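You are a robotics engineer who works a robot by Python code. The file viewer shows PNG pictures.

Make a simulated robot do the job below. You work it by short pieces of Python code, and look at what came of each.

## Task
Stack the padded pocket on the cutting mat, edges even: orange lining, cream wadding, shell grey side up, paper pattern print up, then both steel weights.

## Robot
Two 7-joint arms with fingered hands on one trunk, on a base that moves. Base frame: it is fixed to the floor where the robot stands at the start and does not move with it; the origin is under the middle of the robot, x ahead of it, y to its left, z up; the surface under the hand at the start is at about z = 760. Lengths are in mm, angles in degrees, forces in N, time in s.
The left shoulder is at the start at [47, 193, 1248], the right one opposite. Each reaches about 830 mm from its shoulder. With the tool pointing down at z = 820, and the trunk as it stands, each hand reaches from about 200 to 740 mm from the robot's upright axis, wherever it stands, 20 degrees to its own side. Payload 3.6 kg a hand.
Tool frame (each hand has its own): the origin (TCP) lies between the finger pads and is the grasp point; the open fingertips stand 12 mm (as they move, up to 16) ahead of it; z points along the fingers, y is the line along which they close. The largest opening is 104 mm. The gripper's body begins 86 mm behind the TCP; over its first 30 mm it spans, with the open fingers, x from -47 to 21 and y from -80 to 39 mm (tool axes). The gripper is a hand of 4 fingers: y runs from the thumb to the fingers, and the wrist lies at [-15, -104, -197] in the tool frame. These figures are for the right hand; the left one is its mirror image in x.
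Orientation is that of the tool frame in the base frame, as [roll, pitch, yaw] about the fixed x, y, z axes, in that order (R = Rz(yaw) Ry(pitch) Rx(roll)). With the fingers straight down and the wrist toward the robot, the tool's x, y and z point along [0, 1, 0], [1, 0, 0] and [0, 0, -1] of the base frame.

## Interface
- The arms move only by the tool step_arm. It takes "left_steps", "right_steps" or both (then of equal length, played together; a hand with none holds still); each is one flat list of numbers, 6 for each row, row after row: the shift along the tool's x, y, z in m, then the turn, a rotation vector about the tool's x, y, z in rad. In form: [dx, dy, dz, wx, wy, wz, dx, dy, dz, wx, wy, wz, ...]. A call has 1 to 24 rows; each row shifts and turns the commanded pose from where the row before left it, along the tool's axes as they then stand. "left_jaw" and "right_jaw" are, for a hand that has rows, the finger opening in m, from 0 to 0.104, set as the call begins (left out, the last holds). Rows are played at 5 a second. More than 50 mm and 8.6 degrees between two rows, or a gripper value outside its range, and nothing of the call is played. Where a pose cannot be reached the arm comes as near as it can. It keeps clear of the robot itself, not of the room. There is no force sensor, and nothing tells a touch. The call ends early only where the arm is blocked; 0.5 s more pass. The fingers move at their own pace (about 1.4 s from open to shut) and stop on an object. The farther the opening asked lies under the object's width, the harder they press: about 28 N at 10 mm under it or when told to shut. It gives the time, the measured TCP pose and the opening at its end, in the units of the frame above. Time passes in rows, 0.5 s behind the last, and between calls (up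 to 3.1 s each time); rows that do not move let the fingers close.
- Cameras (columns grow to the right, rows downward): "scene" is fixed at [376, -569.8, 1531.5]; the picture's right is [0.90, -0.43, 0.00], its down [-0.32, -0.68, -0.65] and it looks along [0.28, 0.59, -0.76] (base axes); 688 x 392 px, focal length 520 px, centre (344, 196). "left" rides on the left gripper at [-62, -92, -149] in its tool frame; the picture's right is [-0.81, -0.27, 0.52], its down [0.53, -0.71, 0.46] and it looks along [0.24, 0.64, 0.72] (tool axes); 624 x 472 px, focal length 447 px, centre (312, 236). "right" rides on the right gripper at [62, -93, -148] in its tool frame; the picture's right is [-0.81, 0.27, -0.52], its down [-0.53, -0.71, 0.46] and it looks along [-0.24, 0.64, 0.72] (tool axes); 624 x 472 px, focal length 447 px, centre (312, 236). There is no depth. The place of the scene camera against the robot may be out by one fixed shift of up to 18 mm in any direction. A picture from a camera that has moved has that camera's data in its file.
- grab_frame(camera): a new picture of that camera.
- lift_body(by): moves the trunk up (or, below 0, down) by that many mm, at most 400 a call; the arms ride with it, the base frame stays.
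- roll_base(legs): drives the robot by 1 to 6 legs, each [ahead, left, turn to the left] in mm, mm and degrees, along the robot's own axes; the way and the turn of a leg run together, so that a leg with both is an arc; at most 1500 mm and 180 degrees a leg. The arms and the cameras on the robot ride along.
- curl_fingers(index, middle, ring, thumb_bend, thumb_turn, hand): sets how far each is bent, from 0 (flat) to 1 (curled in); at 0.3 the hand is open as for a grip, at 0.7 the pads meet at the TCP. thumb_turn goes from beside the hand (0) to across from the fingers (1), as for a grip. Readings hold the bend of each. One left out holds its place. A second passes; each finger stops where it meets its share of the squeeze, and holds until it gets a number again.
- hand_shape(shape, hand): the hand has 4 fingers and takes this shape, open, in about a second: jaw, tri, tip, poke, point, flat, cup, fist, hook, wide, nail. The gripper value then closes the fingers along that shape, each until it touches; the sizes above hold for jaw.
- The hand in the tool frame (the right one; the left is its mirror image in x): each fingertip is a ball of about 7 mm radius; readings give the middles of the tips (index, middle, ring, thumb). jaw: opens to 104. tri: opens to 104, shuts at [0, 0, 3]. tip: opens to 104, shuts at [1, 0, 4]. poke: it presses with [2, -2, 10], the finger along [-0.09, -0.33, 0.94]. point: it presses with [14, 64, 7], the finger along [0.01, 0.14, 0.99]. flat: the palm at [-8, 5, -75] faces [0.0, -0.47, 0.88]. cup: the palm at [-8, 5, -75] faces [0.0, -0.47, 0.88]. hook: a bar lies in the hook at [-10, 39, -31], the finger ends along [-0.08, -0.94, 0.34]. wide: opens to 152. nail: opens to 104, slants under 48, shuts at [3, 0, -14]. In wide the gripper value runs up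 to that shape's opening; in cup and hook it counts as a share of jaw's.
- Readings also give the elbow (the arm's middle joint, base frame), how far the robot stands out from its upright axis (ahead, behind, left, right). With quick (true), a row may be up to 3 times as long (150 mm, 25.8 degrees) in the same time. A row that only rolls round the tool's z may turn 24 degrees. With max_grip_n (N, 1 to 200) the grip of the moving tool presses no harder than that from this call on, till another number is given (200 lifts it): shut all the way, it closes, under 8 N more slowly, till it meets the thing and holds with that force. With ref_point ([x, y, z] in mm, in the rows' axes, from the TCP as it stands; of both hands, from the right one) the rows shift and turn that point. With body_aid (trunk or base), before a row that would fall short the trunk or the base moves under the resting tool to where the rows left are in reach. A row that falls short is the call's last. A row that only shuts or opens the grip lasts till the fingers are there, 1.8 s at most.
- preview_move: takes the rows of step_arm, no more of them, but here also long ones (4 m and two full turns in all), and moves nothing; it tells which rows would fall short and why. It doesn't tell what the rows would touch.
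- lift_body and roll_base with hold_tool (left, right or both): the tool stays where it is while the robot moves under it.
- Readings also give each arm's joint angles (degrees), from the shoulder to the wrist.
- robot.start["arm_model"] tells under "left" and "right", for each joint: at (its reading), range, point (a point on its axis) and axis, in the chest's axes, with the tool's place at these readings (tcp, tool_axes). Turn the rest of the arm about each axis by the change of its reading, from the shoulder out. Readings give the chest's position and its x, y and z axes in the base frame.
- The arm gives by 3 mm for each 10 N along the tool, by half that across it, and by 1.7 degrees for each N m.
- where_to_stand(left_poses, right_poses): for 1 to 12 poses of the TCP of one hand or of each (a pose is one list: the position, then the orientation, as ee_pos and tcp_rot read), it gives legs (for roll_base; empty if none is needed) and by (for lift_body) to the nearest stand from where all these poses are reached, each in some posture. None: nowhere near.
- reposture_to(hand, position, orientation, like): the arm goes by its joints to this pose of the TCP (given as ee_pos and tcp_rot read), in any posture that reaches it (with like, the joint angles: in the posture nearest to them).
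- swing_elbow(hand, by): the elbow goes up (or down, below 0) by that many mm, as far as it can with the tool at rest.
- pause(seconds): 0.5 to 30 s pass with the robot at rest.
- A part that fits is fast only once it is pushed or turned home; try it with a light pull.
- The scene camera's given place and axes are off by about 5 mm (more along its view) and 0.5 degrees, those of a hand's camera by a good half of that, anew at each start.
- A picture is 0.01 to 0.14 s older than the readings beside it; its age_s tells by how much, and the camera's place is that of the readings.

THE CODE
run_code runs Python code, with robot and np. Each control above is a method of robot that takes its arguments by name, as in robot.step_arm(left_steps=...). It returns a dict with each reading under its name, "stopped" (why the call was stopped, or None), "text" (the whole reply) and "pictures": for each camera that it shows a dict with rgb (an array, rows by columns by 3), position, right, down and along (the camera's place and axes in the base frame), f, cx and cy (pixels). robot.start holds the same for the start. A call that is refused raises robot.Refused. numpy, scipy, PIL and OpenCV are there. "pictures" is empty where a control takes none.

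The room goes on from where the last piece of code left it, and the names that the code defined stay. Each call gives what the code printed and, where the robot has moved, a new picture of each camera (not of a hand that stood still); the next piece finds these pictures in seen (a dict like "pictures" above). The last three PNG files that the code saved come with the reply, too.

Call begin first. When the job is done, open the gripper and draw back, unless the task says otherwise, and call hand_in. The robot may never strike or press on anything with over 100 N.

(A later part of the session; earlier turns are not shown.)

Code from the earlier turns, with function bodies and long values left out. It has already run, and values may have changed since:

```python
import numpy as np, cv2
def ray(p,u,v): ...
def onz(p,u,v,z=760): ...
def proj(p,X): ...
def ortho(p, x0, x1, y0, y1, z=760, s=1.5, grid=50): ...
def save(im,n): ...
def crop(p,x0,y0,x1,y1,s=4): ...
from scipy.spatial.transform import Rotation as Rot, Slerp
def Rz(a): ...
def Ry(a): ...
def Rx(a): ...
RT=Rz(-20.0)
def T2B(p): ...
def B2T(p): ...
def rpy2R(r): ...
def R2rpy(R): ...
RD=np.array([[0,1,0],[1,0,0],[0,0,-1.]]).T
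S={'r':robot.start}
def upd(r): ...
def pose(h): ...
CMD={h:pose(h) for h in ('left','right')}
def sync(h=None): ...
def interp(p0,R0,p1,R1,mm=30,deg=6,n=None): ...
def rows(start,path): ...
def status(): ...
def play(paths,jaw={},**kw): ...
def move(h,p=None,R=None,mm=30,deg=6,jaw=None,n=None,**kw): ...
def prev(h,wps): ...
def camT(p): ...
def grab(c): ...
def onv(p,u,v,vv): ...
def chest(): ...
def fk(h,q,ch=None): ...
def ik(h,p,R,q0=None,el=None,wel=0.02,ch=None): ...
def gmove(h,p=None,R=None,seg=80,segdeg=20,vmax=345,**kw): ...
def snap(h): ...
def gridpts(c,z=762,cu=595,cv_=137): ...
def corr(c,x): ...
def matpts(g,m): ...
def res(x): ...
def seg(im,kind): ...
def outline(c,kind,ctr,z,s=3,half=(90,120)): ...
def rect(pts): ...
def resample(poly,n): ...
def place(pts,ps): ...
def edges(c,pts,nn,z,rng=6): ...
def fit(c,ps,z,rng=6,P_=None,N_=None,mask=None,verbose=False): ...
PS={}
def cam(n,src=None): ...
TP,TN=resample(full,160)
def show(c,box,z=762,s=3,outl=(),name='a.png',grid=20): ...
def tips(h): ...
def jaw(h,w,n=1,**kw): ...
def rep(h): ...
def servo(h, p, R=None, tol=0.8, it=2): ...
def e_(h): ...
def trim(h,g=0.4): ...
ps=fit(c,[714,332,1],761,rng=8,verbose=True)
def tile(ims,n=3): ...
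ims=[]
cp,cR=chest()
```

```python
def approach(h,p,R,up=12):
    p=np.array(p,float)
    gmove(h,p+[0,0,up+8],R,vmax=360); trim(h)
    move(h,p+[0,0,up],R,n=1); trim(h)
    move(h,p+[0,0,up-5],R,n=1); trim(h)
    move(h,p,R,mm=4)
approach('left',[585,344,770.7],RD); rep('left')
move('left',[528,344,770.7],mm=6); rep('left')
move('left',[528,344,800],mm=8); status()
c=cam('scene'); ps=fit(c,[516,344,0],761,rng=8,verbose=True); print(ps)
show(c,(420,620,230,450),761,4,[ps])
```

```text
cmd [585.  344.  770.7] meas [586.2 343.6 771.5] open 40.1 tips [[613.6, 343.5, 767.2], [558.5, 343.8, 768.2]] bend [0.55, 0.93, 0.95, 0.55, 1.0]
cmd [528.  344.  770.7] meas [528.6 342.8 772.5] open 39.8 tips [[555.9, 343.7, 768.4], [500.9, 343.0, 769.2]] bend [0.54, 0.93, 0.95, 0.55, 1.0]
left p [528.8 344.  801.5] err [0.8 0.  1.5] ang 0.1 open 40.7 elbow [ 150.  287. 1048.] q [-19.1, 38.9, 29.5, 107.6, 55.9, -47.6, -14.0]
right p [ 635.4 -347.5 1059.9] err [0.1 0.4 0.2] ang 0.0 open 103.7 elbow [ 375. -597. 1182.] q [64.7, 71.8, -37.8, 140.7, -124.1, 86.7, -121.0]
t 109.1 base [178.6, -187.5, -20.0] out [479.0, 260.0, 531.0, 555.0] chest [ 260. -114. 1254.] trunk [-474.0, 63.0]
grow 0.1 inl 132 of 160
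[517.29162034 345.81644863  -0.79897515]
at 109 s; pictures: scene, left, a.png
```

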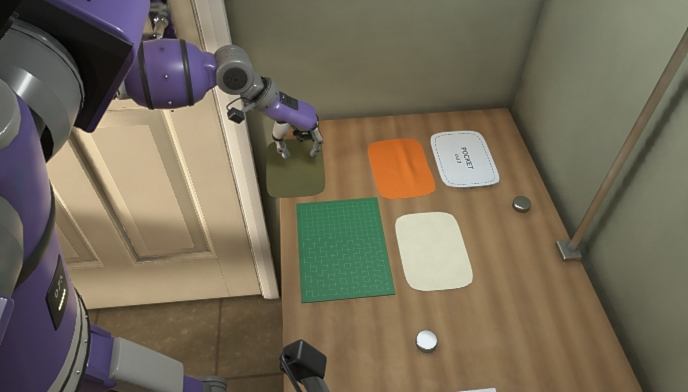

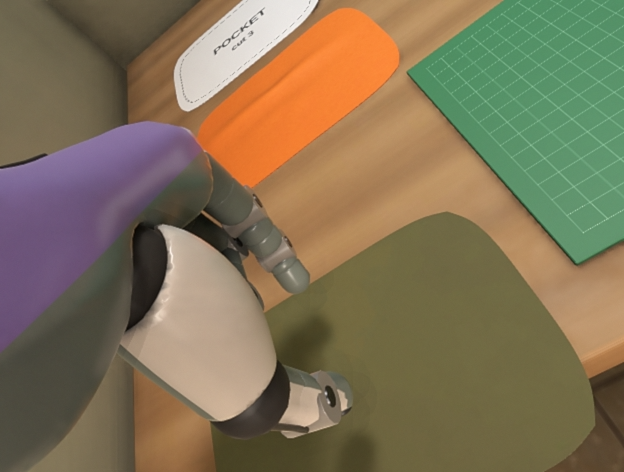

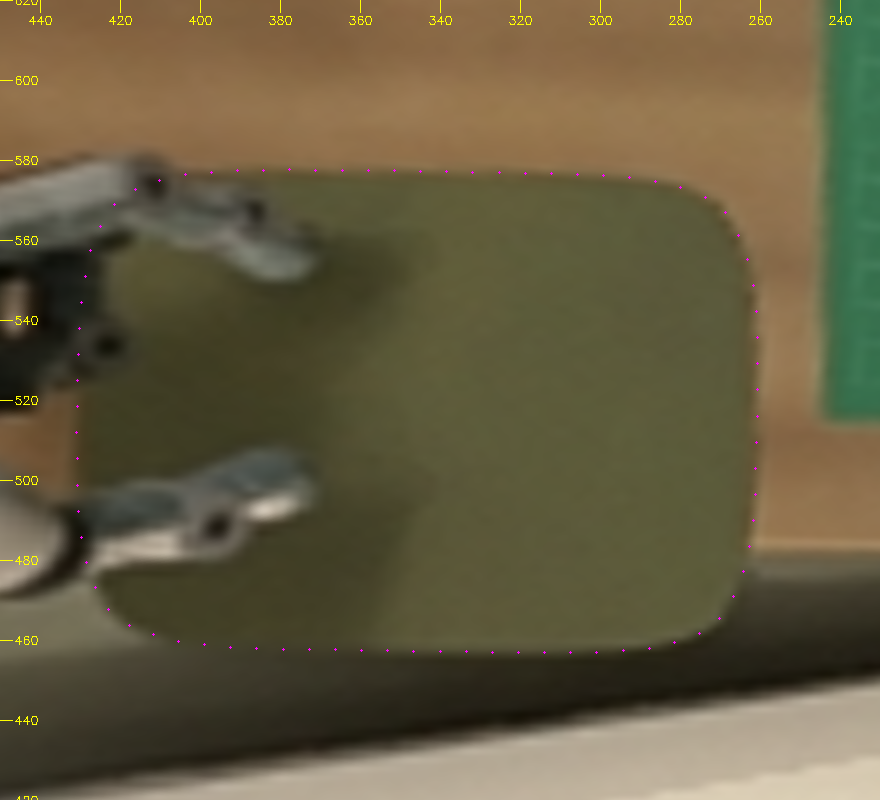

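```python
PS['olive']=ps
gmove('left',[520,320,840],RD,vmax=350)
upd(robot.hand_shape(shape='tri',hand='left')); jaw('left',32)
RG=Ry(-62)@RD
prev('left',[([470,330,840],Ry(-30)@RD),([420,344,800],RG),([420,344,765],RG),([468,344,765],RG)])
gmove('left',[470,330,840],Ry(-30)@RD,seg=40,segdeg=12,vmax=340); status()
gmove('left',[420,344,800],RG,seg=40,segdeg=12,vmax=340); status()
```

```text
every row is in reach
left fingertips at the last pose, as now bent (base frame): [[568.0, 150.0, 784.0], [574.0, 167.0, 784.0], [518.0, 205.0, 785.0], [550.0, 166.0, 744.0]]
left p [471.4 329.7 842.7] err [ 1.4 -0.3  2.7] ang 0.2 open 31.9 elbow [  63.  177. 1044.] q [-30.6, 14.8, 43.3, 110.2, 107.8, -33.6, -76.8]
right p [ 635.3 -347.7 1059.8] err [0.  0.2 0.1] ang 0.0 open 103.7 elbow [ 375. -597. 1182.] q [64.7, 71.8, -37.8, 140.7, -124.1, 86.7, -121.0]
t 115.0 base [178.6, -187.5, -20.0] out [479.0, 260.0, 509.0, 555.0] chest [ 260. -114. 1254.] trunk [-474.0, 63.0]
left p [420.5 346.4 801. ] err [0.5 2.4 1. ] ang 0.3 open 31.9 elbow [145. 133. 971.] q [-8.5, 5.3, 59.1, 66.0, 138.5, -80.5, -123.6]
right p [ 635.3 -347.6 1059.9] err [-0.   0.3  0.2] ang 0.0 open 103.7 elbow [ 375. -597. 1182.] q [64.7, 71.8, -37.8, 140.7, -124.1, 86.7, -121.0]
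t 117.7 base [178.6, -187.4, -20.0] out [479.0, 260.0, 525.0, 555.0] chest [ 260. -114. 1254.] trunk [-474.0, 63.0]
at 118 s; pictures: scene, left
```

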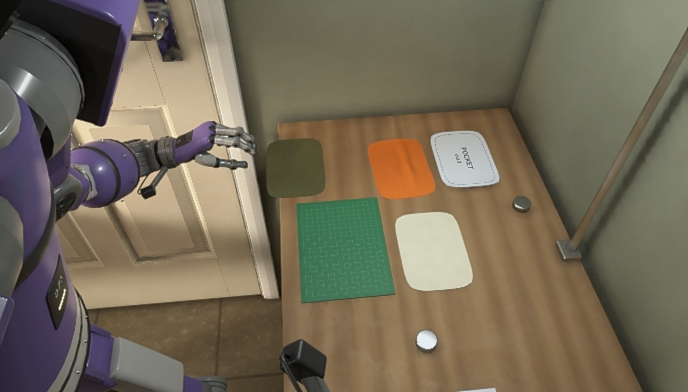

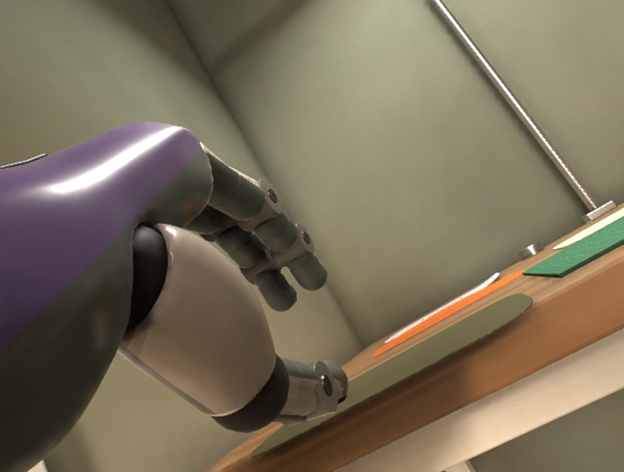

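```python
trim('left')
move('left',[425,345,763],mm=15); trim('left'); rep('left')
c=cam('left'); 
def mark(c,pts,col=(255,0,255),s=2,box=None,im=None):
    if im is None: im=cv2.resize(c['rgb'],None,fx=s,fy=s,interpolation=cv2.INTER_CUBIC)
    for a in proj(c,np.array(pts,float)): 
        if np.all(np.abs(a)<5000): cv2.circle(im,(int(round((a[0]+.5)*s)),int(round((a[1]+.5)*s))),2,col,-1)
    return im
q=place(TP,PS['olive']); q=q[q[:,0]<485]
im=mark(c,np.c_[q,np.full(len(q),761)]); im=mark(c,np.c_[q,np.full(len(q),751)],(0,255,255),im=im)
save(im[400:,400:],'a.png'); status()
```

```text
cmd [425.7 344.6 762.6] meas [426.8 343.9 761.9] open 31.9 tips [[440.2, 335.4, 780.3], [419.2, 344.1, 738.6]] bend [0.58, 0.58, 0.95, 0.58, 1.0]
left p [426.8 343.9 761.9] err [ 1.1 -0.6 -0.7] ang 0.1 open 31.9 elbow [171. 153. 965.] q [-3.2, 9.1, 58.4, 51.4, 137.1, -86.0, -130.5]
right p [ 635.5 -347.3 1059.8] err [0.2 0.6 0.1] ang 0.0 open 103.7 elbow [ 375. -597. 1182.] q [64.7, 71.8, -37.8, 140.7, -124.1, 86.7, -121.0]
t 118.7 base [178.6, -187.4, -20.0] out [479.0, 260.0, 524.0, 555.0] chest [ 260. -114. 1254.] trunk [-474.0, 63.0]
at 119 s; pictures: scene, left, a.png
```

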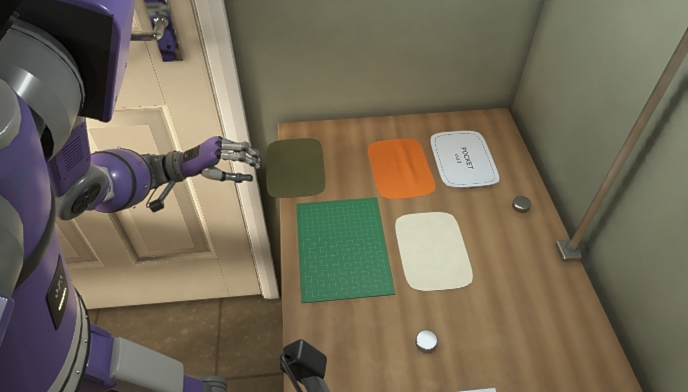

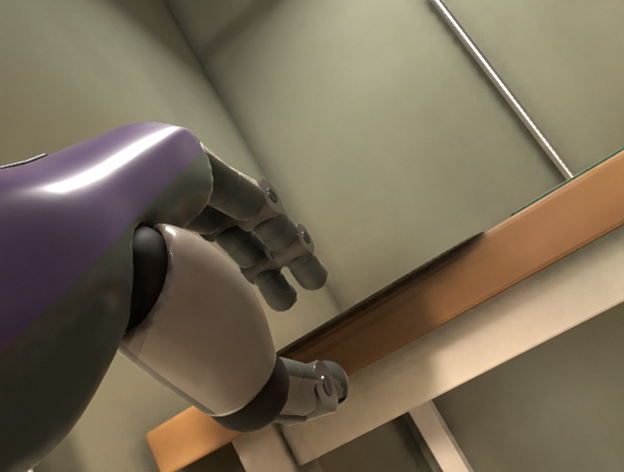

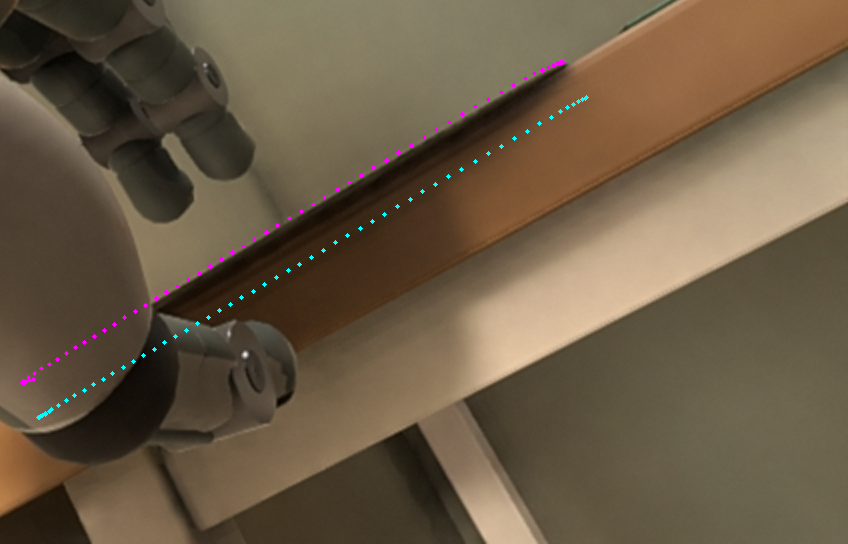

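```python
move('left',[467,345,762],mm=8); rep('left'); a=grab('left')
jaw('left',0,max_grip_n=8); rep('left'); b=grab('left')
move('left',[467,345,785],mm=6); rep('left')
save(np.hstack([a['rgb'],b['rgb']]),'a.png'); print(S['r']['left_fingertips'])
```

```text
cmd [467. 345. 762.] meas [466.4 344.3 761.1] open 31.9 tips [[479.8, 335.8, 779.5], [458.7, 344.4, 737.9]] bend [0.58, 0.58, 0.95, 0.58, 1.0]
cmd [467. 345. 762.] meas [465.9 344.3 761.4] open 0.2 tips [[470.0, 335.6, 760.7], [467.3, 343.9, 751.5]] bend [0.69, 0.7, 0.95, 0.7, 1.0]
cmd [467. 345. 785.] meas [465.6 345.8 785.7] open 0.2 tips [[467.9, 336.9, 783.9], [464.5, 346.4, 776.6]] bend [0.7, 0.71, 1.0, 0.7, 1.0]
[[-8.9, -0.5, 2.9], [7.8, 2.1, 5.4], [25.7, -5.5, -65.2], [0.6, -8.5, 3.3]]
at 123 s; pictures: scene, left, a.png
```

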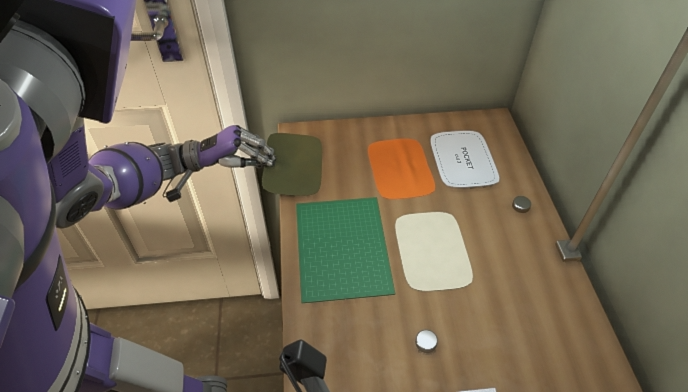

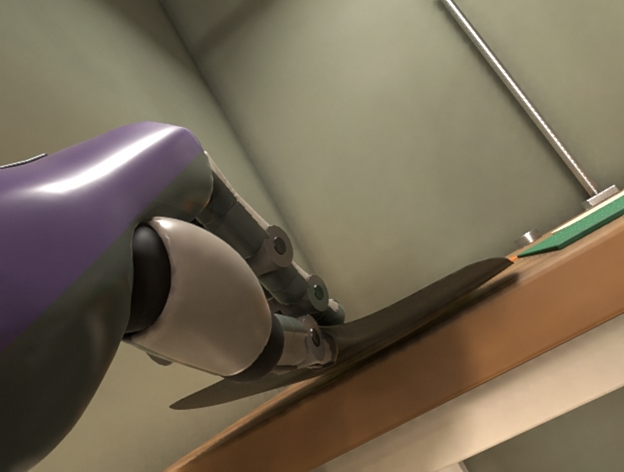

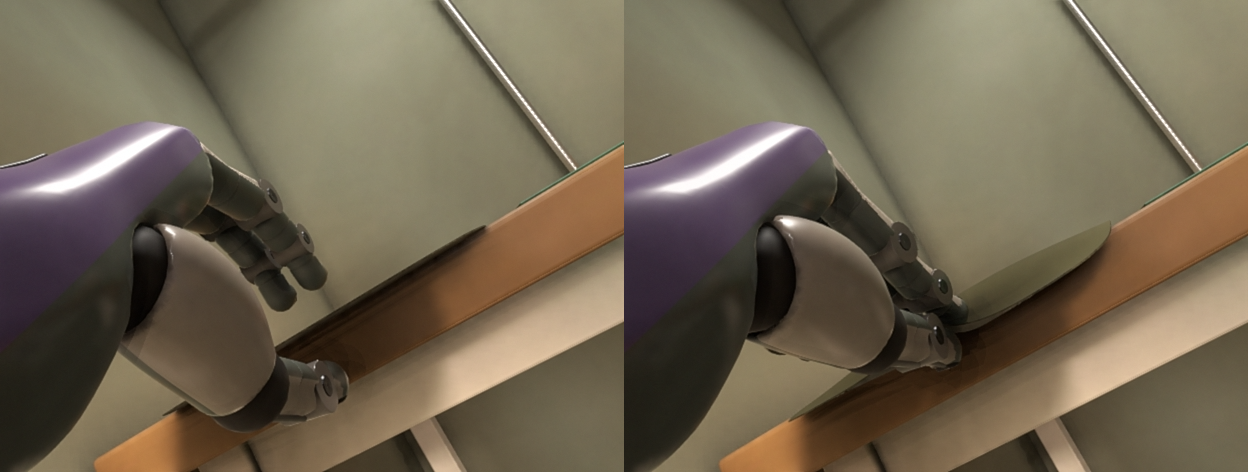

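```python
move('left',[480,340,830],mm=8); a=grab('left'); a2=grab('scene')
gmove('left',[520,300,890],Ry(-50)@RD,seg=40,mm=12,deg=3,vmax=340); status()
save(tile([a['rgb'],grab('left')['rgb']],2),'a.png')
save(np.hstack([crop(a2,180,60,400,240,3),crop(grab('scene'),180,60,400,240,3)]),'b.png')
```

```text
left p [519.2 300.9 892.2] err [-0.8  0.9  2.2] ang 0.2 open 0.2 elbow [ 99. 116. 994.] q [-19.3, 3.2, 46.1, 110.8, 121.3, -41.2, -95.5]
right p [ 635.3 -347.5 1060. ] err [-0.   0.4  0.3] ang 0.0 open 103.7 elbow [ 377. -597. 1182.] q [64.7, 71.8, -37.7, 140.7, -124.1, 86.7, -121.0]
t 128.3 base [178.6, -187.5, -20.0] out [479.0, 260.0, 474.0, 555.0] chest [ 259. -112. 1255.] trunk [-474.0, 63.0]
at 129 s; pictures: scene, left, a.png, b.png
```

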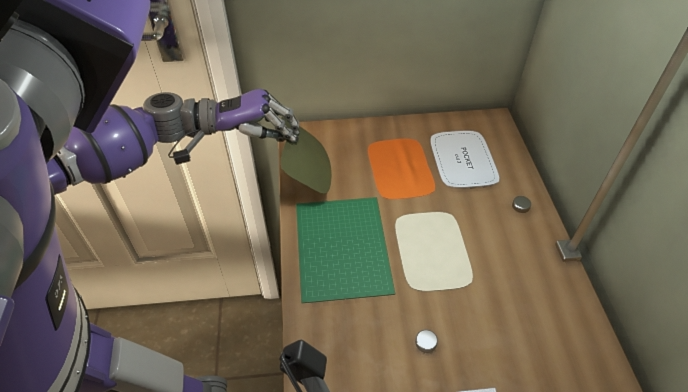

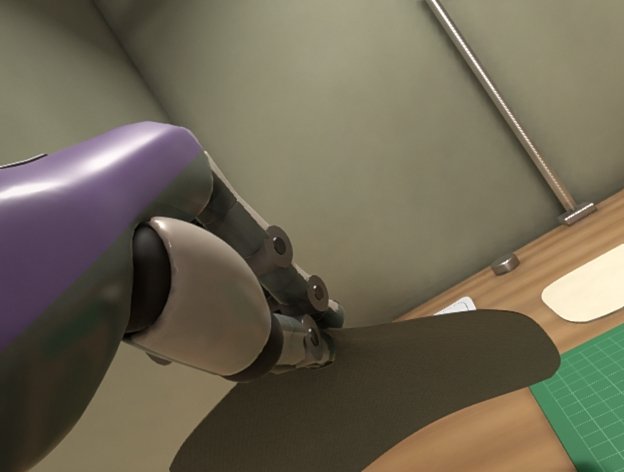

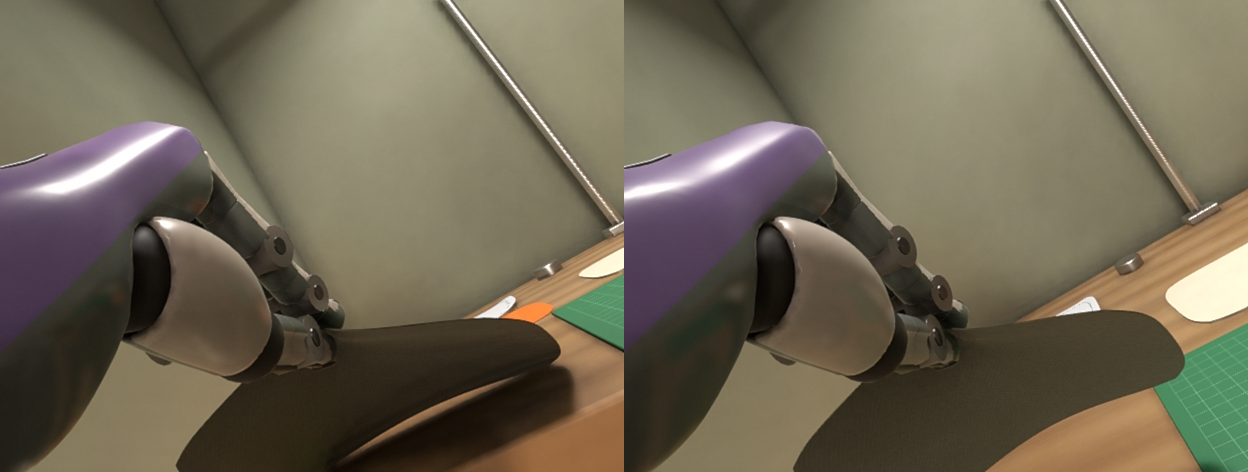

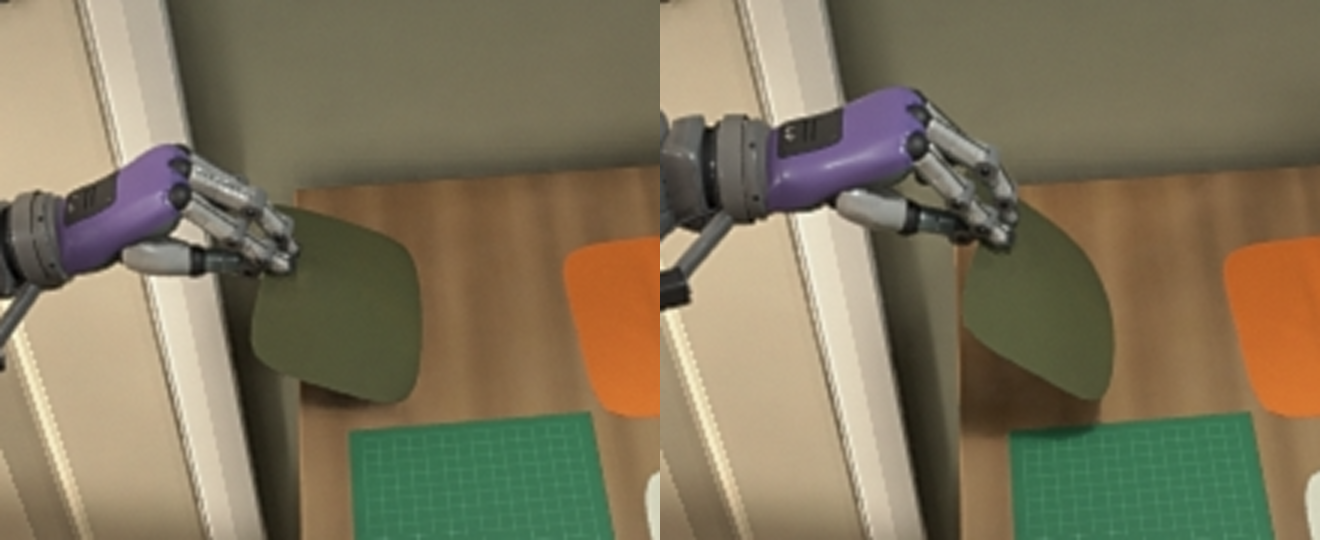

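```python
RF=lambda pit:Ry(-pit)@Rz(180)@RD
for p,R in (([841,50,785],RF(45)),([841,50,785],RF(55)),([841,50,860],RF(50)),([740,100,900],RF(55)),([541,133,785],RF(45)),([541,133,785],RF(55))):
    for el in ([400,250,1000],[400,100,950]):
        print(p,[ik('left',p,R,q0=[40,20,-10,80,10,-60,s*150],el=el,wel=0.01)[:3] for s in (-1,1)])
for p,R in (([680,180,920],Ry(-10)@RD),([700,180,920],Ry(-20)@RD)):
    print(ik('left',p,R,q0=[40,20,-10,80,10,-60,0],el=[350,250,1000],wel=0.01))
```

```text
[841, 50, 785] [(array([  63.7,   13.2,  -41.6,   55.3,   32.5,  -79. , -156.1]), 0.0, array([ 506.,  133., 1041.])), (array([ 59.4, -17.4,  25.6,  55.3, -27.5, -80.4, 170. ]), 0.0, array([ 490.,   -0., 1032.]))]
[841, 50, 785] [(array([  57.5,    1.3,  -13.6,   55.3,    7.9,  -84. , -169.8]), 0.0, array([ 490.,   81., 1018.])), (array([ 59.4, -17.4,  25.6,  55.3, -27.5, -80.4, 170. ]), 0.0, array([ 490.,   -0., 1032.]))]
[841, 50, 785] [(array([  57.6,   17.7,  -43.7,   66.5,   27.7,  -71.5, -149.7]), 0.0, array([ 479.,  157., 1021.])), (array([ 50. , -17.1,  18.7,  66.5, -20.6, -74. , 170. ]), 0.0, array([ 453.,   -2., 1002.]))]
[841, 50, 785] [(array([  49.3,    3. ,  -14.6,   66.5,    5.9,  -76.8, -167.8]), 0.0, array([455.,  90., 990.])), (array([ 50. , -17.1,  18.7,  66.5, -20.6, -74. , 170. ]), 0.0, array([ 453.,   -2., 1002.]))]
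[841, 50, 860] [(array([  62.1,   17.9,  -38.5,   74. ,   31. ,  -88.7, -151.2]), 0.0, array([ 497.,  160., 1039.])), (array([ 55.2, -17.4,  16. ,  74. , -21.7, -91.9, 170. ]), 0.0, array([ 474.,   -5., 1019.]))]
[841, 50, 860] [(array([  54.6,    2.3,  -12.5,   74. ,    6.7,  -94.7, -168.9]), 0.0, array([ 478.,   87., 1008.])), (array([ 55.2, -17.4,  16. ,  74. , -21.7, -91.9, 170. ]), 0.0, array([ 474.,   -5., 1019.]))]
[740, 100, 900] [(array([  42.9,   31.8,  -27.8,  110.5,   30.7,  -98. , -146.1]), 0.0, array([ 407.,  234., 1007.])), (array([  35.6,   -8.2,    7. ,  110.5,   -8.2, -107. ,  170. ]), 0.0, array([389.,  40., 958.]))]
[740, 100, 900] [(array([  35.6,    9.6,   -6.9,  110.5,    9.7, -106.8, -170. ]), 0.0, array([389., 129., 959.])), (array([  35.6,   -8.2,    7. ,  110.5,   -8.2, -107. ,  170. ]), 0.0, array([389.,  40., 958.]))]
[541, 133, 785] [(array([  14.8,   55.2,  -37.6,  127. ,   30.4,  -78.5, -128.2]), 0.0, array([ 282.,  327., 1054.])), (array([ -0.6,  -3.3,   9.6, 127. ,   1.7, -98.4, 170. ]), 0.0, array([195.,  67., 946.]))]
[541, 133, 785] [(array([  -2. ,   15.3,   -1.3,  127. ,   12.7,  -95.8, -170. ]), 0.0, array([192., 162., 958.])), (array([ -0.5,  -4.1,  10.1, 127. ,   1.2, -98.4, 169.1]), 0.0, array([196.,  63., 946.]))]
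[541, 133, 785] [(array([  16.2,   61.4,  -48.9,  128.9,   16.3,  -67.1, -115.7]), 0.0, array([ 285.,  344., 1078.])), (array([ -8.3,  -3.4,   9.8, 128.9,   4.8, -82.8, 170. ]), 0.0, array([155.,  67., 960.]))]
[541, 133, 785] [(array([  -9.8,   15.2,   -0.8,  128.9,    9.8,  -80.3, -170. ]), 0.0, array([153., 161., 972.])), (array([ -7. , -10. ,  13.7, 128.9,   2.8, -83.3, 162.7]), 0.0, array([164.,  33., 960.]))]
(array([ 14.6,  32.6,   5.6, 125.7,  25.4, -71.7,  14.9]), 0.0, array([282., 251., 985.]), array([ 543.,  195., 1096.]))
(array([ 10.5,  33.2,   4.3, 124.2,  20.5, -56.3,  17.6]), 0.0, array([263., 253., 987.]), array([ 534.,  195., 1070.]))
at 129 s; pictures: none, as the robot has not moved
```

```python
gmove('left',[600,220,910],Ry(-30)@RD,seg=40,segdeg=10,mm=15,deg=4,vmax=340); status()
gmove('left',[680,150,920],Ry(-15)@RD,seg=40,segdeg=10,mm=15,deg=4,vmax=340); status()
def jpath(h,q1,n):
    q0=np.array(S['r'][h+'_joint angles']); a0,B0,_=fk(h,q0); p0,R0=CMD[h]; out=[]
    for i in range(1,n+1):
        a,B,_=fk(h,q0+(np.array(q1)-q0)*i/n); w=1-i/n
        out.append((a+(p0-a0)*w,B@Rot.from_rotvec(w*Rot.from_matrix(B0.T@R0).as_rotvec()).as_matrix()))
    return out
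q1=ik('left',[760,100,920],RF(55),q0=[43,32,-28,110,31,-98,-146],el=[420,250,1020])[0]; print(q1)
JP=jpath('left',q1,36)
for a,B in JP[::4]: print(a.round(0),B[:,2].round(2),(a+B@[-62,-92,-149]).round(0))
prev('left',JP[1::2])
```

```text
elbow far left [ 205.  375. 1177.]
-> [ 162.  345. 1128.]
left p [600.7 221.9 910.4] err [0.7 1.9 0.4] ang 0.3 open 0.2 elbow [ 162.  345. 1128.] q [-33.6, 57.0, 14.7, 131.6, 155.6, 27.3, -100.8]
right p [ 635.7 -346.5 1061. ] err [0.4 1.4 1.3] ang 0.0 open 103.7 elbow [ 374. -596. 1181.] q [64.9, 71.8, -37.6, 140.8, -123.9, 86.9, -120.9]
t 133.6 base [178.6, -187.4, -20.0] out [479.0, 260.0, 536.0, 555.0] chest [ 261. -113. 1252.] trunk [-474.0, 63.0]
elbow far left [ 230.  376. 1150.]
-> [ 230.  376. 1150.]
Traceback (most recent call last):
  File "code37", line 3, in <module>
    gmove('left',[680,150,920],Ry(-15)@RD,seg=40,segdeg=10,mm=15,deg=4,vmax=340); status()
    ~~~~~^^^^^^^^^^^^^^^^^^^^^^^^^^^^^^^^^^^^^^^^^^^^^^^^^^^^^^^^^^^^^^^^^^^^^^^
  File "code11", line 10, in gmove
    if e[1]>vmax+25: raise RuntimeError('elbow')
                     ^^^^^^^^^^^^^^^^^^^^^^^^^^^
RuntimeError: elbow
at 135 s; pictures: scene, left
```

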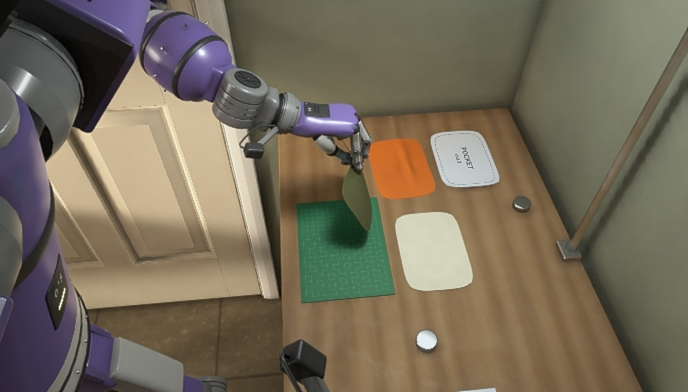

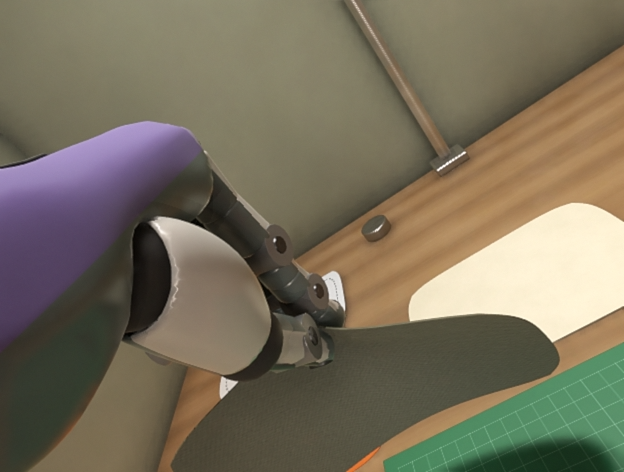

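```python
sync('left'); status()
q0=np.array(S['r']['left_joint angles'])
q1=ik('left',[760,100,930],RF(55),q0=[43,32,-28,110,31,-98,-146],el=[420,250,1020])[0]; print(q1)
qn=ik('left',[680,170,930],Ry(-25)@RD,q0=[12,33,5,125,22,-63,16],el=[280,250,990])[0]; print(qn)
for qq in (q1,qn):
  for t in np.linspace(0,1,9):
    a,B,pts=fk('left',q0+(qq-q0)*t)
    cs=np.array([a+B@x for x in ([85,-40,60],[-85,-40,60],[0,0,115],[60,-30,110],[-60,-30,110])])
    print(a.round(0),B[:,2].round(2),'cam',(a+B@[-62,-92,-149]).round(0),'el',pts[3].round(0),'cloth zmin',cs[:,2].min().round(0),'vmax',cs[:,1].max().round(0))
  print()
```

```text
left p [627.  197.4 911.4] err [0. 0. 0.] ang 0.0 open 0.2 elbow [ 230.  376. 1150.] q [-20.1, 70.2, 1.0, 132.5, 164.4, 39.3, -98.1]
right p [ 635.7 -346.5 1060.7] err [0.4 1.4 1. ] ang 0.0 open 103.7 elbow [ 378. -597. 1184.] q [64.5, 71.8, -37.8, 140.6, -124.2, 86.6, -121.0]
t 135.3 base [178.6, -187.5, -20.0] out [479.0, 260.0, 563.0, 555.0] chest [ 259. -112. 1256.] trunk [-474.0, 63.0]
[  50.    32.9  -30.4  108.1   35.   -99.9 -144.6]
[  3.3  32.9   5.5 129.6  15.4 -50.3  21.4]
[627. 198. 913.] [ 0.42 -0.   -0.91] cam [ 481.  136. 1010.] el [ 231.  374. 1150.] cloth zmin 801.0 vmax 283.0
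[664. 153. 956.] [ 0.64 -0.05 -0.77] cam [ 485.  134. 1002.] el [ 233.  364. 1122.] cloth zmin 842.0 vmax 244.0
[678. 104. 982.] [ 0.78 -0.13 -0.61] cam [496. 138. 986.] el [ 244.  351. 1095.] cloth zmin 868.0 vmax 186.0
[680.  60. 985.] [ 0.85 -0.21 -0.49] cam [516. 146. 969.] el [ 262.  337. 1069.] cloth zmin 873.0 vmax 118.0
[680.  28. 967.] [ 0.86 -0.29 -0.43] cam [547. 157. 961.] el [ 287.  320. 1047.] cloth zmin 860.0 vmax 52.0
[688.  17. 938.] [ 0.84 -0.33 -0.43] cam [585. 169. 967.] el [ 319.  302. 1031.] cloth zmin 845.0 vmax 64.0
[707.  29. 914.] [ 0.83 -0.3  -0.48] cam [626. 176. 992.] el [ 355.  282. 1022.] cloth zmin 836.0 vmax 96.0
[734.  59. 907.] [ 0.82 -0.19 -0.54] cam [ 663.  175. 1034.] el [ 394.  261. 1021.] cloth zmin 846.0 vmax 140.0
[760. 100. 930.] [ 0.82  0.   -0.57] cam [ 691.  162. 1091.] el [ 434.  238. 1028.] cloth zmin 864.0 vmax 186.0

[627. 198. 913.] [ 0.42 -0.   -0.91] cam [ 481.  136. 1010.] el [ 231.  374. 1150.] cloth zmin 801.0 vmax 283.0
[656. 161. 966.] [ 0.62 -0.17 -0.77] cam [ 484.  128. 1029.] el [ 222.  364. 1129.] cloth zmin 856.0 vmax 236.0
[ 661.  123. 1004.] [ 0.69 -0.32 -0.65] cam [ 479.  121. 1041.] el [ 215.  353. 1108.] cloth zmin 902.0 vmax 187.0
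[ 654.   90. 1020.] [ 0.68 -0.43 -0.6 ] cam [ 472.  116. 1044.] el [ 212.  340. 1086.] cloth zmin 923.0 vmax 146.0
[ 647.   70. 1013.] [ 0.62 -0.47 -0.63] cam [ 469.  113. 1042.] el [ 210.  325. 1065.] cloth zmin 915.0 vmax 124.0
[647.  67. 991.] [ 0.56 -0.43 -0.71] cam [ 472.  111. 1037.] el [ 212.  309. 1045.] cloth zmin 888.0 vmax 126.0
[655.  84. 964.] [ 0.51 -0.32 -0.8 ] cam [ 484.  108. 1032.] el [ 216.  291. 1026.] cloth zmin 855.0 vmax 154.0
[669. 120. 941.] [ 0.46 -0.16 -0.87] cam [ 505.  106. 1028.] el [ 222.  272. 1008.] cloth zmin 829.0 vmax 201.0
[680. 170. 930.] [ 0.42 -0.   -0.91] cam [ 534.  108. 1026.] el [230. 252. 991.] cloth zmin 818.0 vmax 255.0
at 135 s; pictures: none, as the robot has not moved
```

```python
def repost(h,p,R,like):
    r=upd(robot.reposture_to(hand=h,position=[float(x) for x in T2B(p)],orientation=[float(x) for x in R2rpy(RT@R)],like=[float(x) for x in like]))
    CMD[h]=(np.array(p,float),R); trim(h,0.5); return r
repost('left',[760,100,930],RF(55),q1); status()
```

```text
Traceback (most recent call last):
  File "code39", line 5, in <module>
    repost('left',[760,100,930],RF(55),q1); status()
    ~~~~~~^^^^^^^^^^^^^^^^^^^^^^^^^^^^^^^^
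  File "code39", line 3, in repost
    r=upd(robot.reposture_to(hand=h,position=[float(x) for x in T2B(p)],orientation=[float(x) for x in R2rpy(RT@R)],like=[float(x) for x in like]))
          ~~~~~~~~~~~~~~~~~~^^^^^^^^^^^^^^^^^^^^^^^^^^^^^^^^^^^^^^^^^^^^^^^^^^^^^^^^^^^^^^^^^^^^^^^^^^^^^^^^^^^^^^^^^^^^^^^^^^^^^^^^^^^^^^^^^^^^^^
Refused: it found no way there; nothing moved
at 135 s; pictures: scene
```

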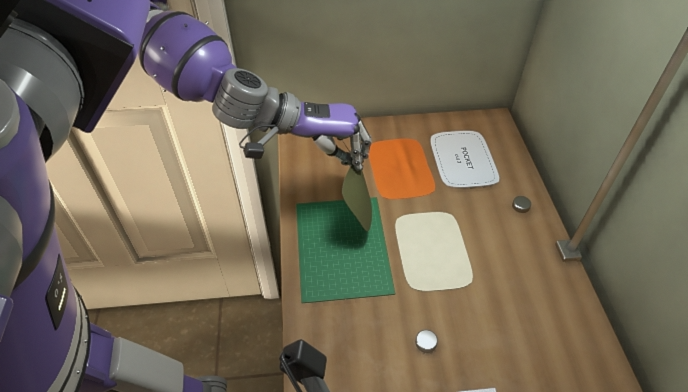

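```python
JP=jpath('left',q1,48)
prev('left',JP[1::2])
for i in (0,4,8,12):
    play({'left':JP[i:i+4]}); r=S['r']; print(r['left_joint angles'],B2T(r['left_elbow']).round(0),e_('left'),r['stands out'])
    if B2T(r['left_elbow'])[1]>380 or r['stopped']: break
```

```text
Traceback (most recent call last):
  File "code40", line 2, in <module>
    JP=jpath('left',q1,48)
       ^^^^^
NameError: name 'jpath' is not defined
at 135 s; pictures: none, as the robot has not moved
```

```python
def jpath(h,q1,n):
    q0=np.array(S['r'][h+'_joint angles']); a0,B0,_=fk(h,q0); p0,R0=CMD[h]; out=[]
    for i in range(1,n+1):
        a,B,_=fk(h,q0+(np.array(q1)-q0)*i/n); w=1-i/n
        out.append((a+(p0-a0)*w,B@Rot.from_rotvec(w*Rot.from_matrix(B0.T@R0).as_rotvec()).as_matrix()))
    return out
JP=jpath('left',q1,48)
prev('left',JP[1::2])
for i in (0,4,8,12):
    play({'left':JP[i:i+4]}); r=S['r']; print(r['left_joint angles'],B2T(r['left_elbow']).round(0),e_('left'),r['stands out'])
    if B2T(r['left_elbow'])[1]>380 or r['stopped']: break
```

```text
every row is in reach
left fingertips at the last pose, as now bent (base frame): [[753.0, -158.0, 929.0], [748.0, -174.0, 927.0], [691.0, -171.0, 972.0], [754.0, -169.0, 935.0]]
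[-13.5, 71.7, -4.9, 130.6, 147.7, 30.5, -93.0] [ 245.  376. 1147.] [-1.1 -1.2 -1.1] [479.0, 260.0, 564.0, 555.0]
[-7.9, 67.6, -6.8, 128.6, 134.6, 18.8, -95.8] [ 245.  366. 1127.] [-0.6  0.6 -0.6] [479.0, 260.0, 557.0, 555.0]
[-2.2, 61.9, -8.1, 126.6, 122.2, 6.1, -99.7] [ 246.  355. 1096.] [-1.  -1.   0.6] [479.0, 260.0, 545.0, 555.0]
[2.8, 56.6, -8.1, 124.7, 113.4, -8.3, -106.2] [ 254.  340. 1073.] [-0.2 -0.8  0.6] [479.0, 260.0, 530.0, 555.0]
at 140 s; pictures: scene, left
```

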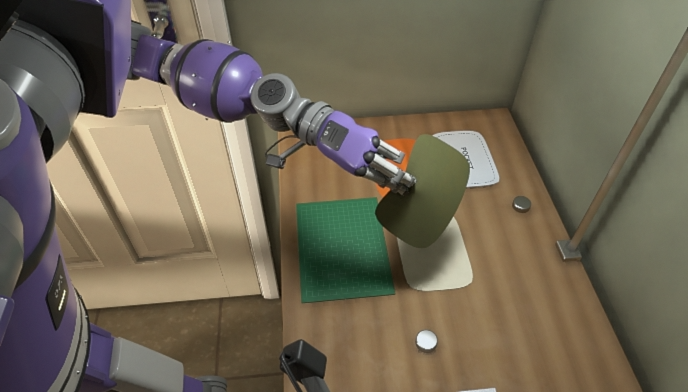

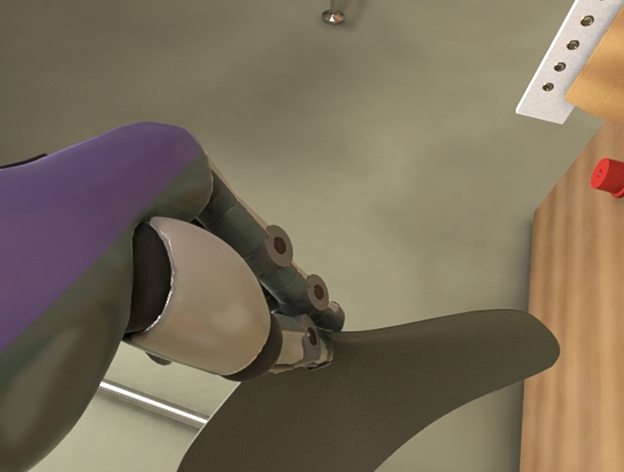

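```python
for i in range(16,48,8):
    play({'left':JP[i:i+8]}); r=S['r']; print(r['left_joint angles'],B2T(r['left_elbow']).round(0),e_('left'),r['stands out'])
    if B2T(r['left_elbow'])[1]>370 or r['stopped']: break
```

```text
[17.3, 56.4, -19.5, 120.5, 104.5, -25.0, -123.3] [ 298.  332. 1065.] [0.3 1.7 0.9] [479.0, 260.0, 526.0, 555.0]
[34.3, 55.3, -33.3, 116.0, 83.7, -42.1, -127.1] [ 347.  328. 1069.] [0.3 2.1 0.9] [483.0, 260.0, 519.0, 555.0]
[50.0, 51.4, -44.3, 112.4, 63.2, -63.2, -128.3] [ 401.  308. 1074.] [-0.2  0.4 -0. ] [515.0, 260.0, 502.0, 555.0]
[65.5, 46.0, -54.5, 108.3, 48.4, -87.6, -130.4] [ 454.  287. 1097.] [-0.4 -0.3  0.6] [550.0, 260.0, 477.0, 555.0]
at 149 s; pictures: scene, left
```

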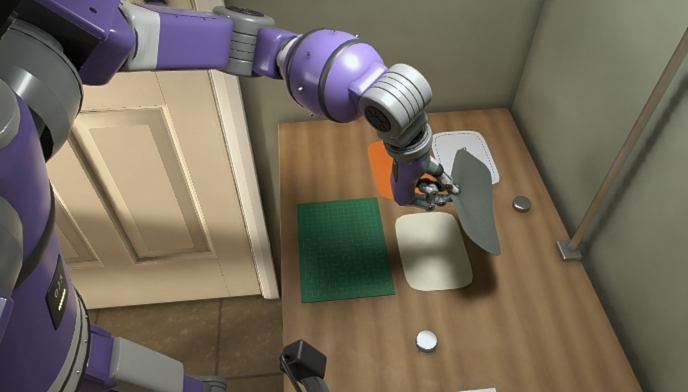

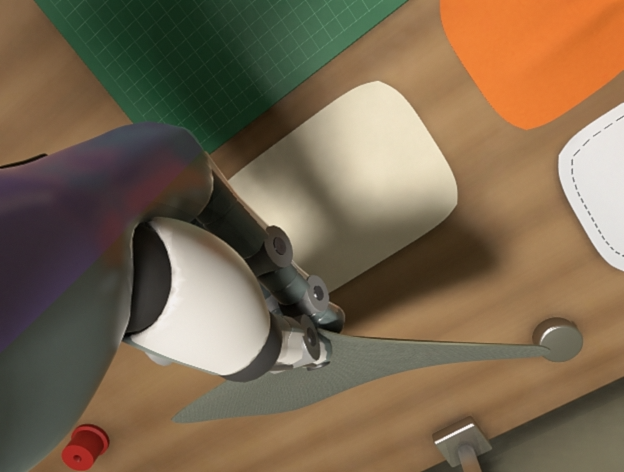

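```python
trim('left')
gmove('left',[870,50,890],RF(55),seg=60,mm=15,deg=4,vmax=350); status()
ims=[]
for p in ([875,50,860],[868,50,840],[856,50,818]):
    move('left',p,mm=6); rep('left'); ims.append(crop(grab('scene'),380,130,600,330,2.4))
save(tile(ims),'a.png')
```

```text
left p [869.9  49.8 889.2] err [-0.1 -0.2 -0.8] ang 0.2 open 0.2 elbow [ 523.  190. 1089.] q [74.5, 25.1, -58.8, 72.3, 44.5, -78.4, -141.7]
right p [ 635.9 -346.5 1060.6] err [0.6 1.4 0.9] ang 0.0 open 103.7 elbow [ 377. -597. 1184.] q [64.6, 71.7, -37.8, 140.6, -124.2, 86.7, -121.0]
t 153.1 base [178.6, -187.5, -20.0] out [661.0, 260.0, 381.0, 555.0] chest [ 260. -113. 1255.] trunk [-474.0, 63.0]
cmd [875.  50. 860.] meas [875.4  50.  860.5] open 0.2 tips [[878.3, 58.7, 859.7], [882.4, 48.0, 864.5]] bend [0.71, 0.71, 1.0, 0.7, 1.0]
cmd [868.  50. 840.] meas [868.9  50.2 838.8] open 0.2 tips [[871.9, 58.9, 838.0], [875.9, 48.2, 842.8]] bend [0.71, 0.71, 1.0, 0.7, 1.0]
cmd [856.  50. 818.] meas [857.3  49.8 818.5] open 0.2 tips [[860.2, 58.5, 817.7], [864.2, 47.8, 822.5]] bend [0.71, 0.71, 1.0, 0.7, 1.0]
at 158 s; pictures: scene, left, a.png
```

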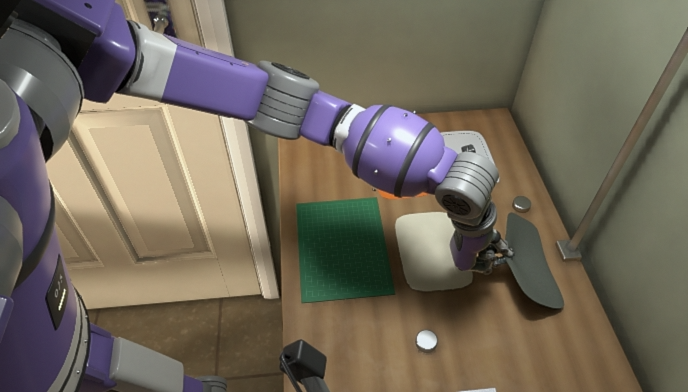

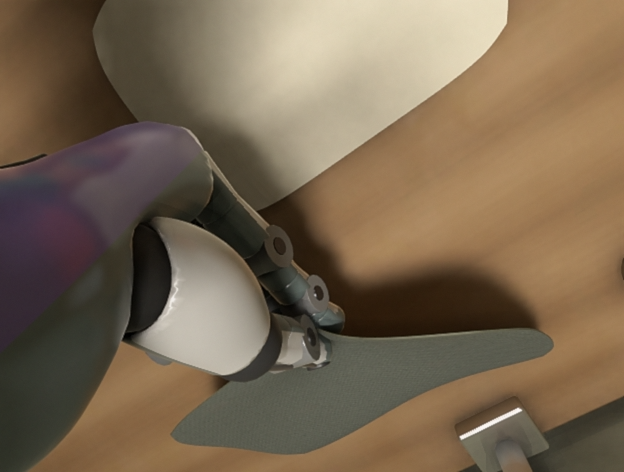

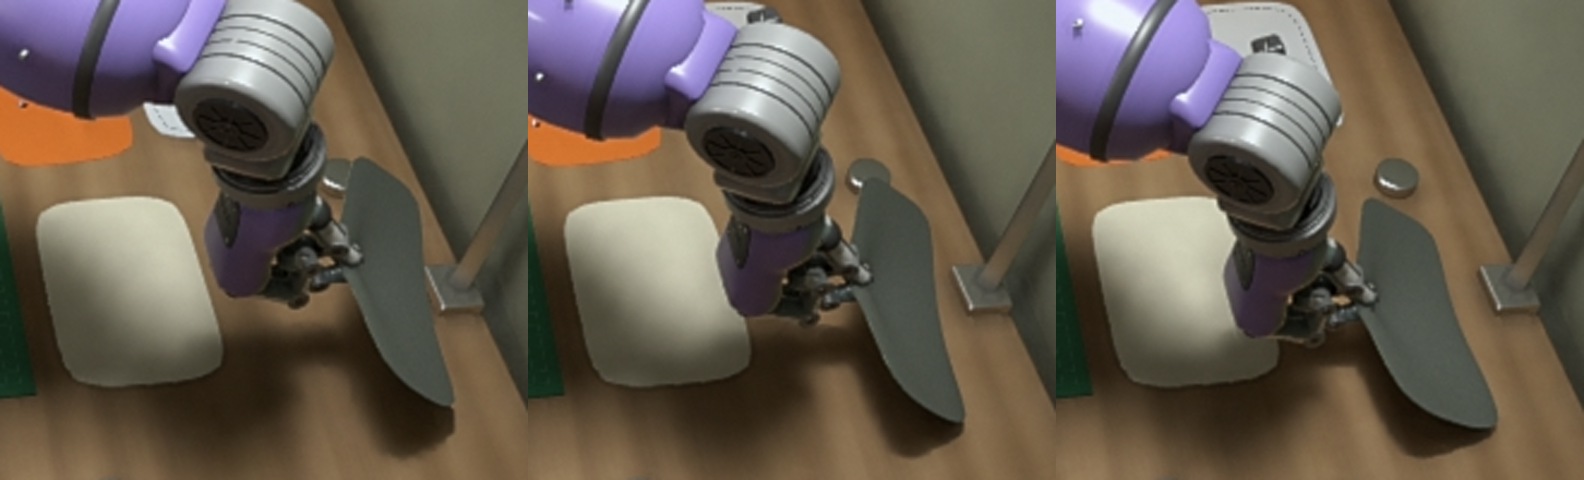

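```python
ims=[]
move('left',[843,50,788],RF(50),mm=5); rep('left'); ims.append(crop(grab('scene'),380,130,600,330,2.4)); a=grab('left')
jaw('left',16); rep('left'); ims.append(crop(grab('scene'),380,130,600,330,2.4)); b=grab('left')
move('left',[805,50,792],mm=6); rep('left'); ims.append(crop(grab('scene'),380,130,600,330,2.4))
save(tile(ims),'a.png'); save(tile([a['rgb'],b['rgb']],2),'b.png')
```

```text
cmd [843.  50. 788.] meas [841.9  50.2 788.5] open 0.2 tips [[845.4, 59.4, 788.5], [849.2, 48.2, 791.9]] bend [0.71, 0.71, 1.0, 0.7, 1.0]
cmd [843.  50. 788.] meas [842.1  50.6 788.7] open 16.7 tips [[835.7, 58.5, 775.2], [854.3, 50.8, 799.2]] bend [0.64, 0.63, 0.95, 0.63, 1.0]
cmd [805.  50. 792.] meas [806.2  50.3 791.9] open 16.8 tips [[799.9, 58.2, 778.4], [818.4, 50.5, 802.4]] bend [0.64, 0.63, 0.95, 0.63, 1.0]
at 162 s; pictures: scene, left, a.png, b.png
```

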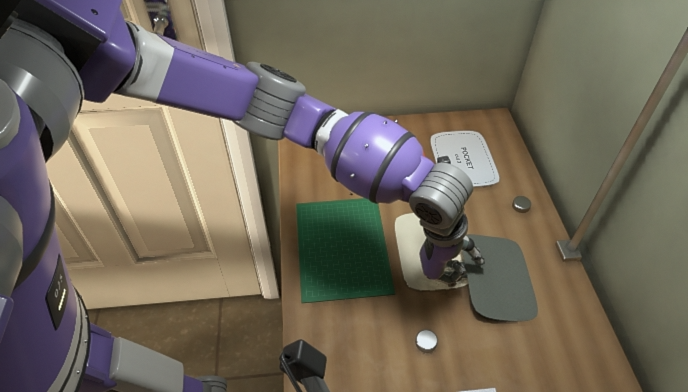

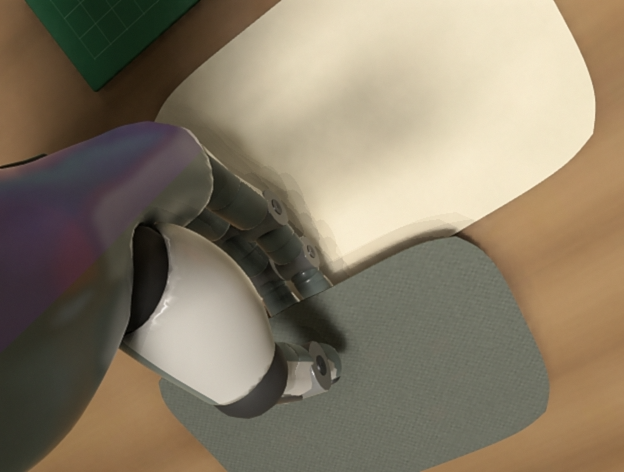

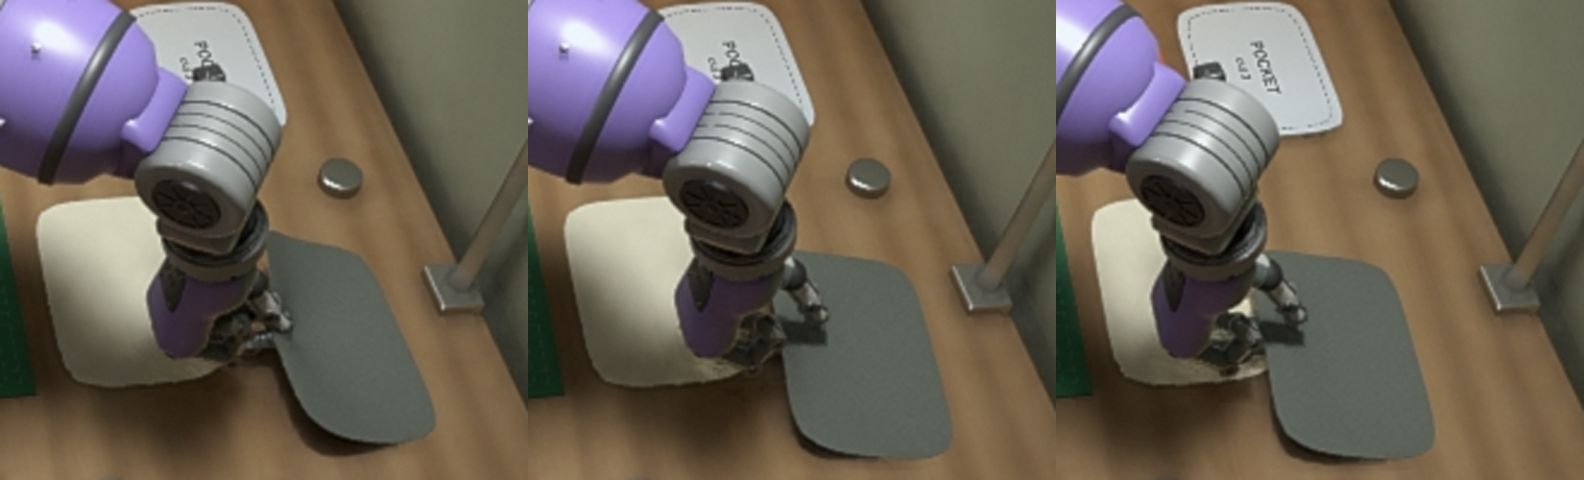

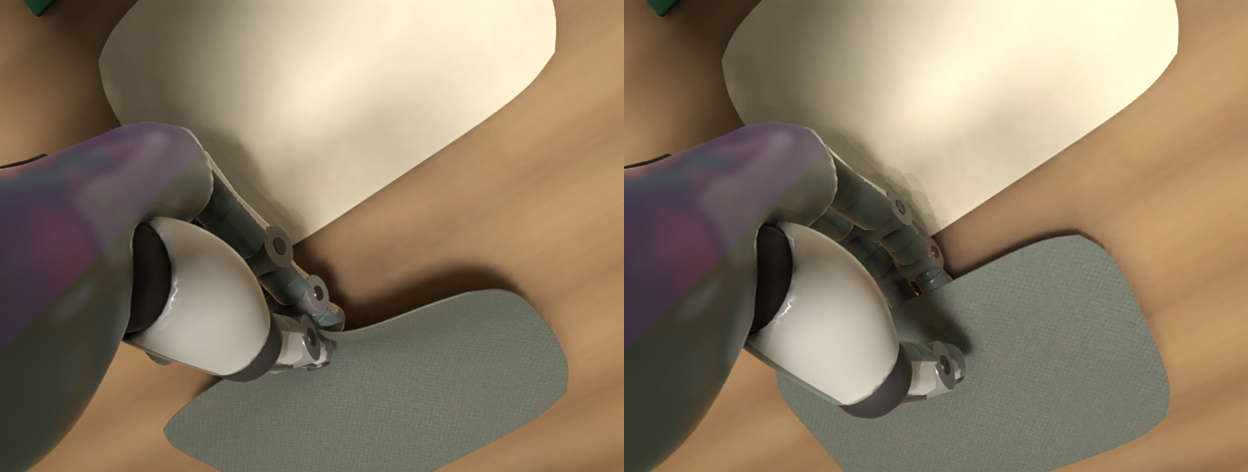

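```python
move('left',[865,50,790],mm=8); rep('left')
a=cam('scene'); p1=fit(a,[912,50,0],764,rng=10,verbose=True); print(p1)
move('left',[817,50,792],n=1); rep('left')
b=cam('scene'); p2=fit(b,p1-[5,0,0],761,rng=10,verbose=True); print(p2)
save(tile([show(a,(780,1000,-70,170),761,3,[p1],None),show(b,(780,1000,-70,170),761,3,[p2],None)],2),'a.png')
```

```text
cmd [865.  50. 790.] meas [865.1  50.4 788.5] open 16.8 tips [[858.8, 58.3, 775.0], [877.3, 50.6, 799.0]] bend [0.64, 0.63, 0.95, 0.63, 1.0]
grow -0.5 inl 44 of 160
[913.7984199   47.73746376  -9.5215825 ]
cmd [817.  50. 792.] meas [817.8  49.7 791.6] open 16.8 tips [[811.5, 57.6, 778.1], [830.0, 49.9, 802.1]] bend [0.64, 0.63, 0.95, 0.63, 1.0]
grow 0.1 inl 141 of 160
[910.73160934  33.89865667  -7.54157384]
at 165 s; pictures: scene, left, a.png
```

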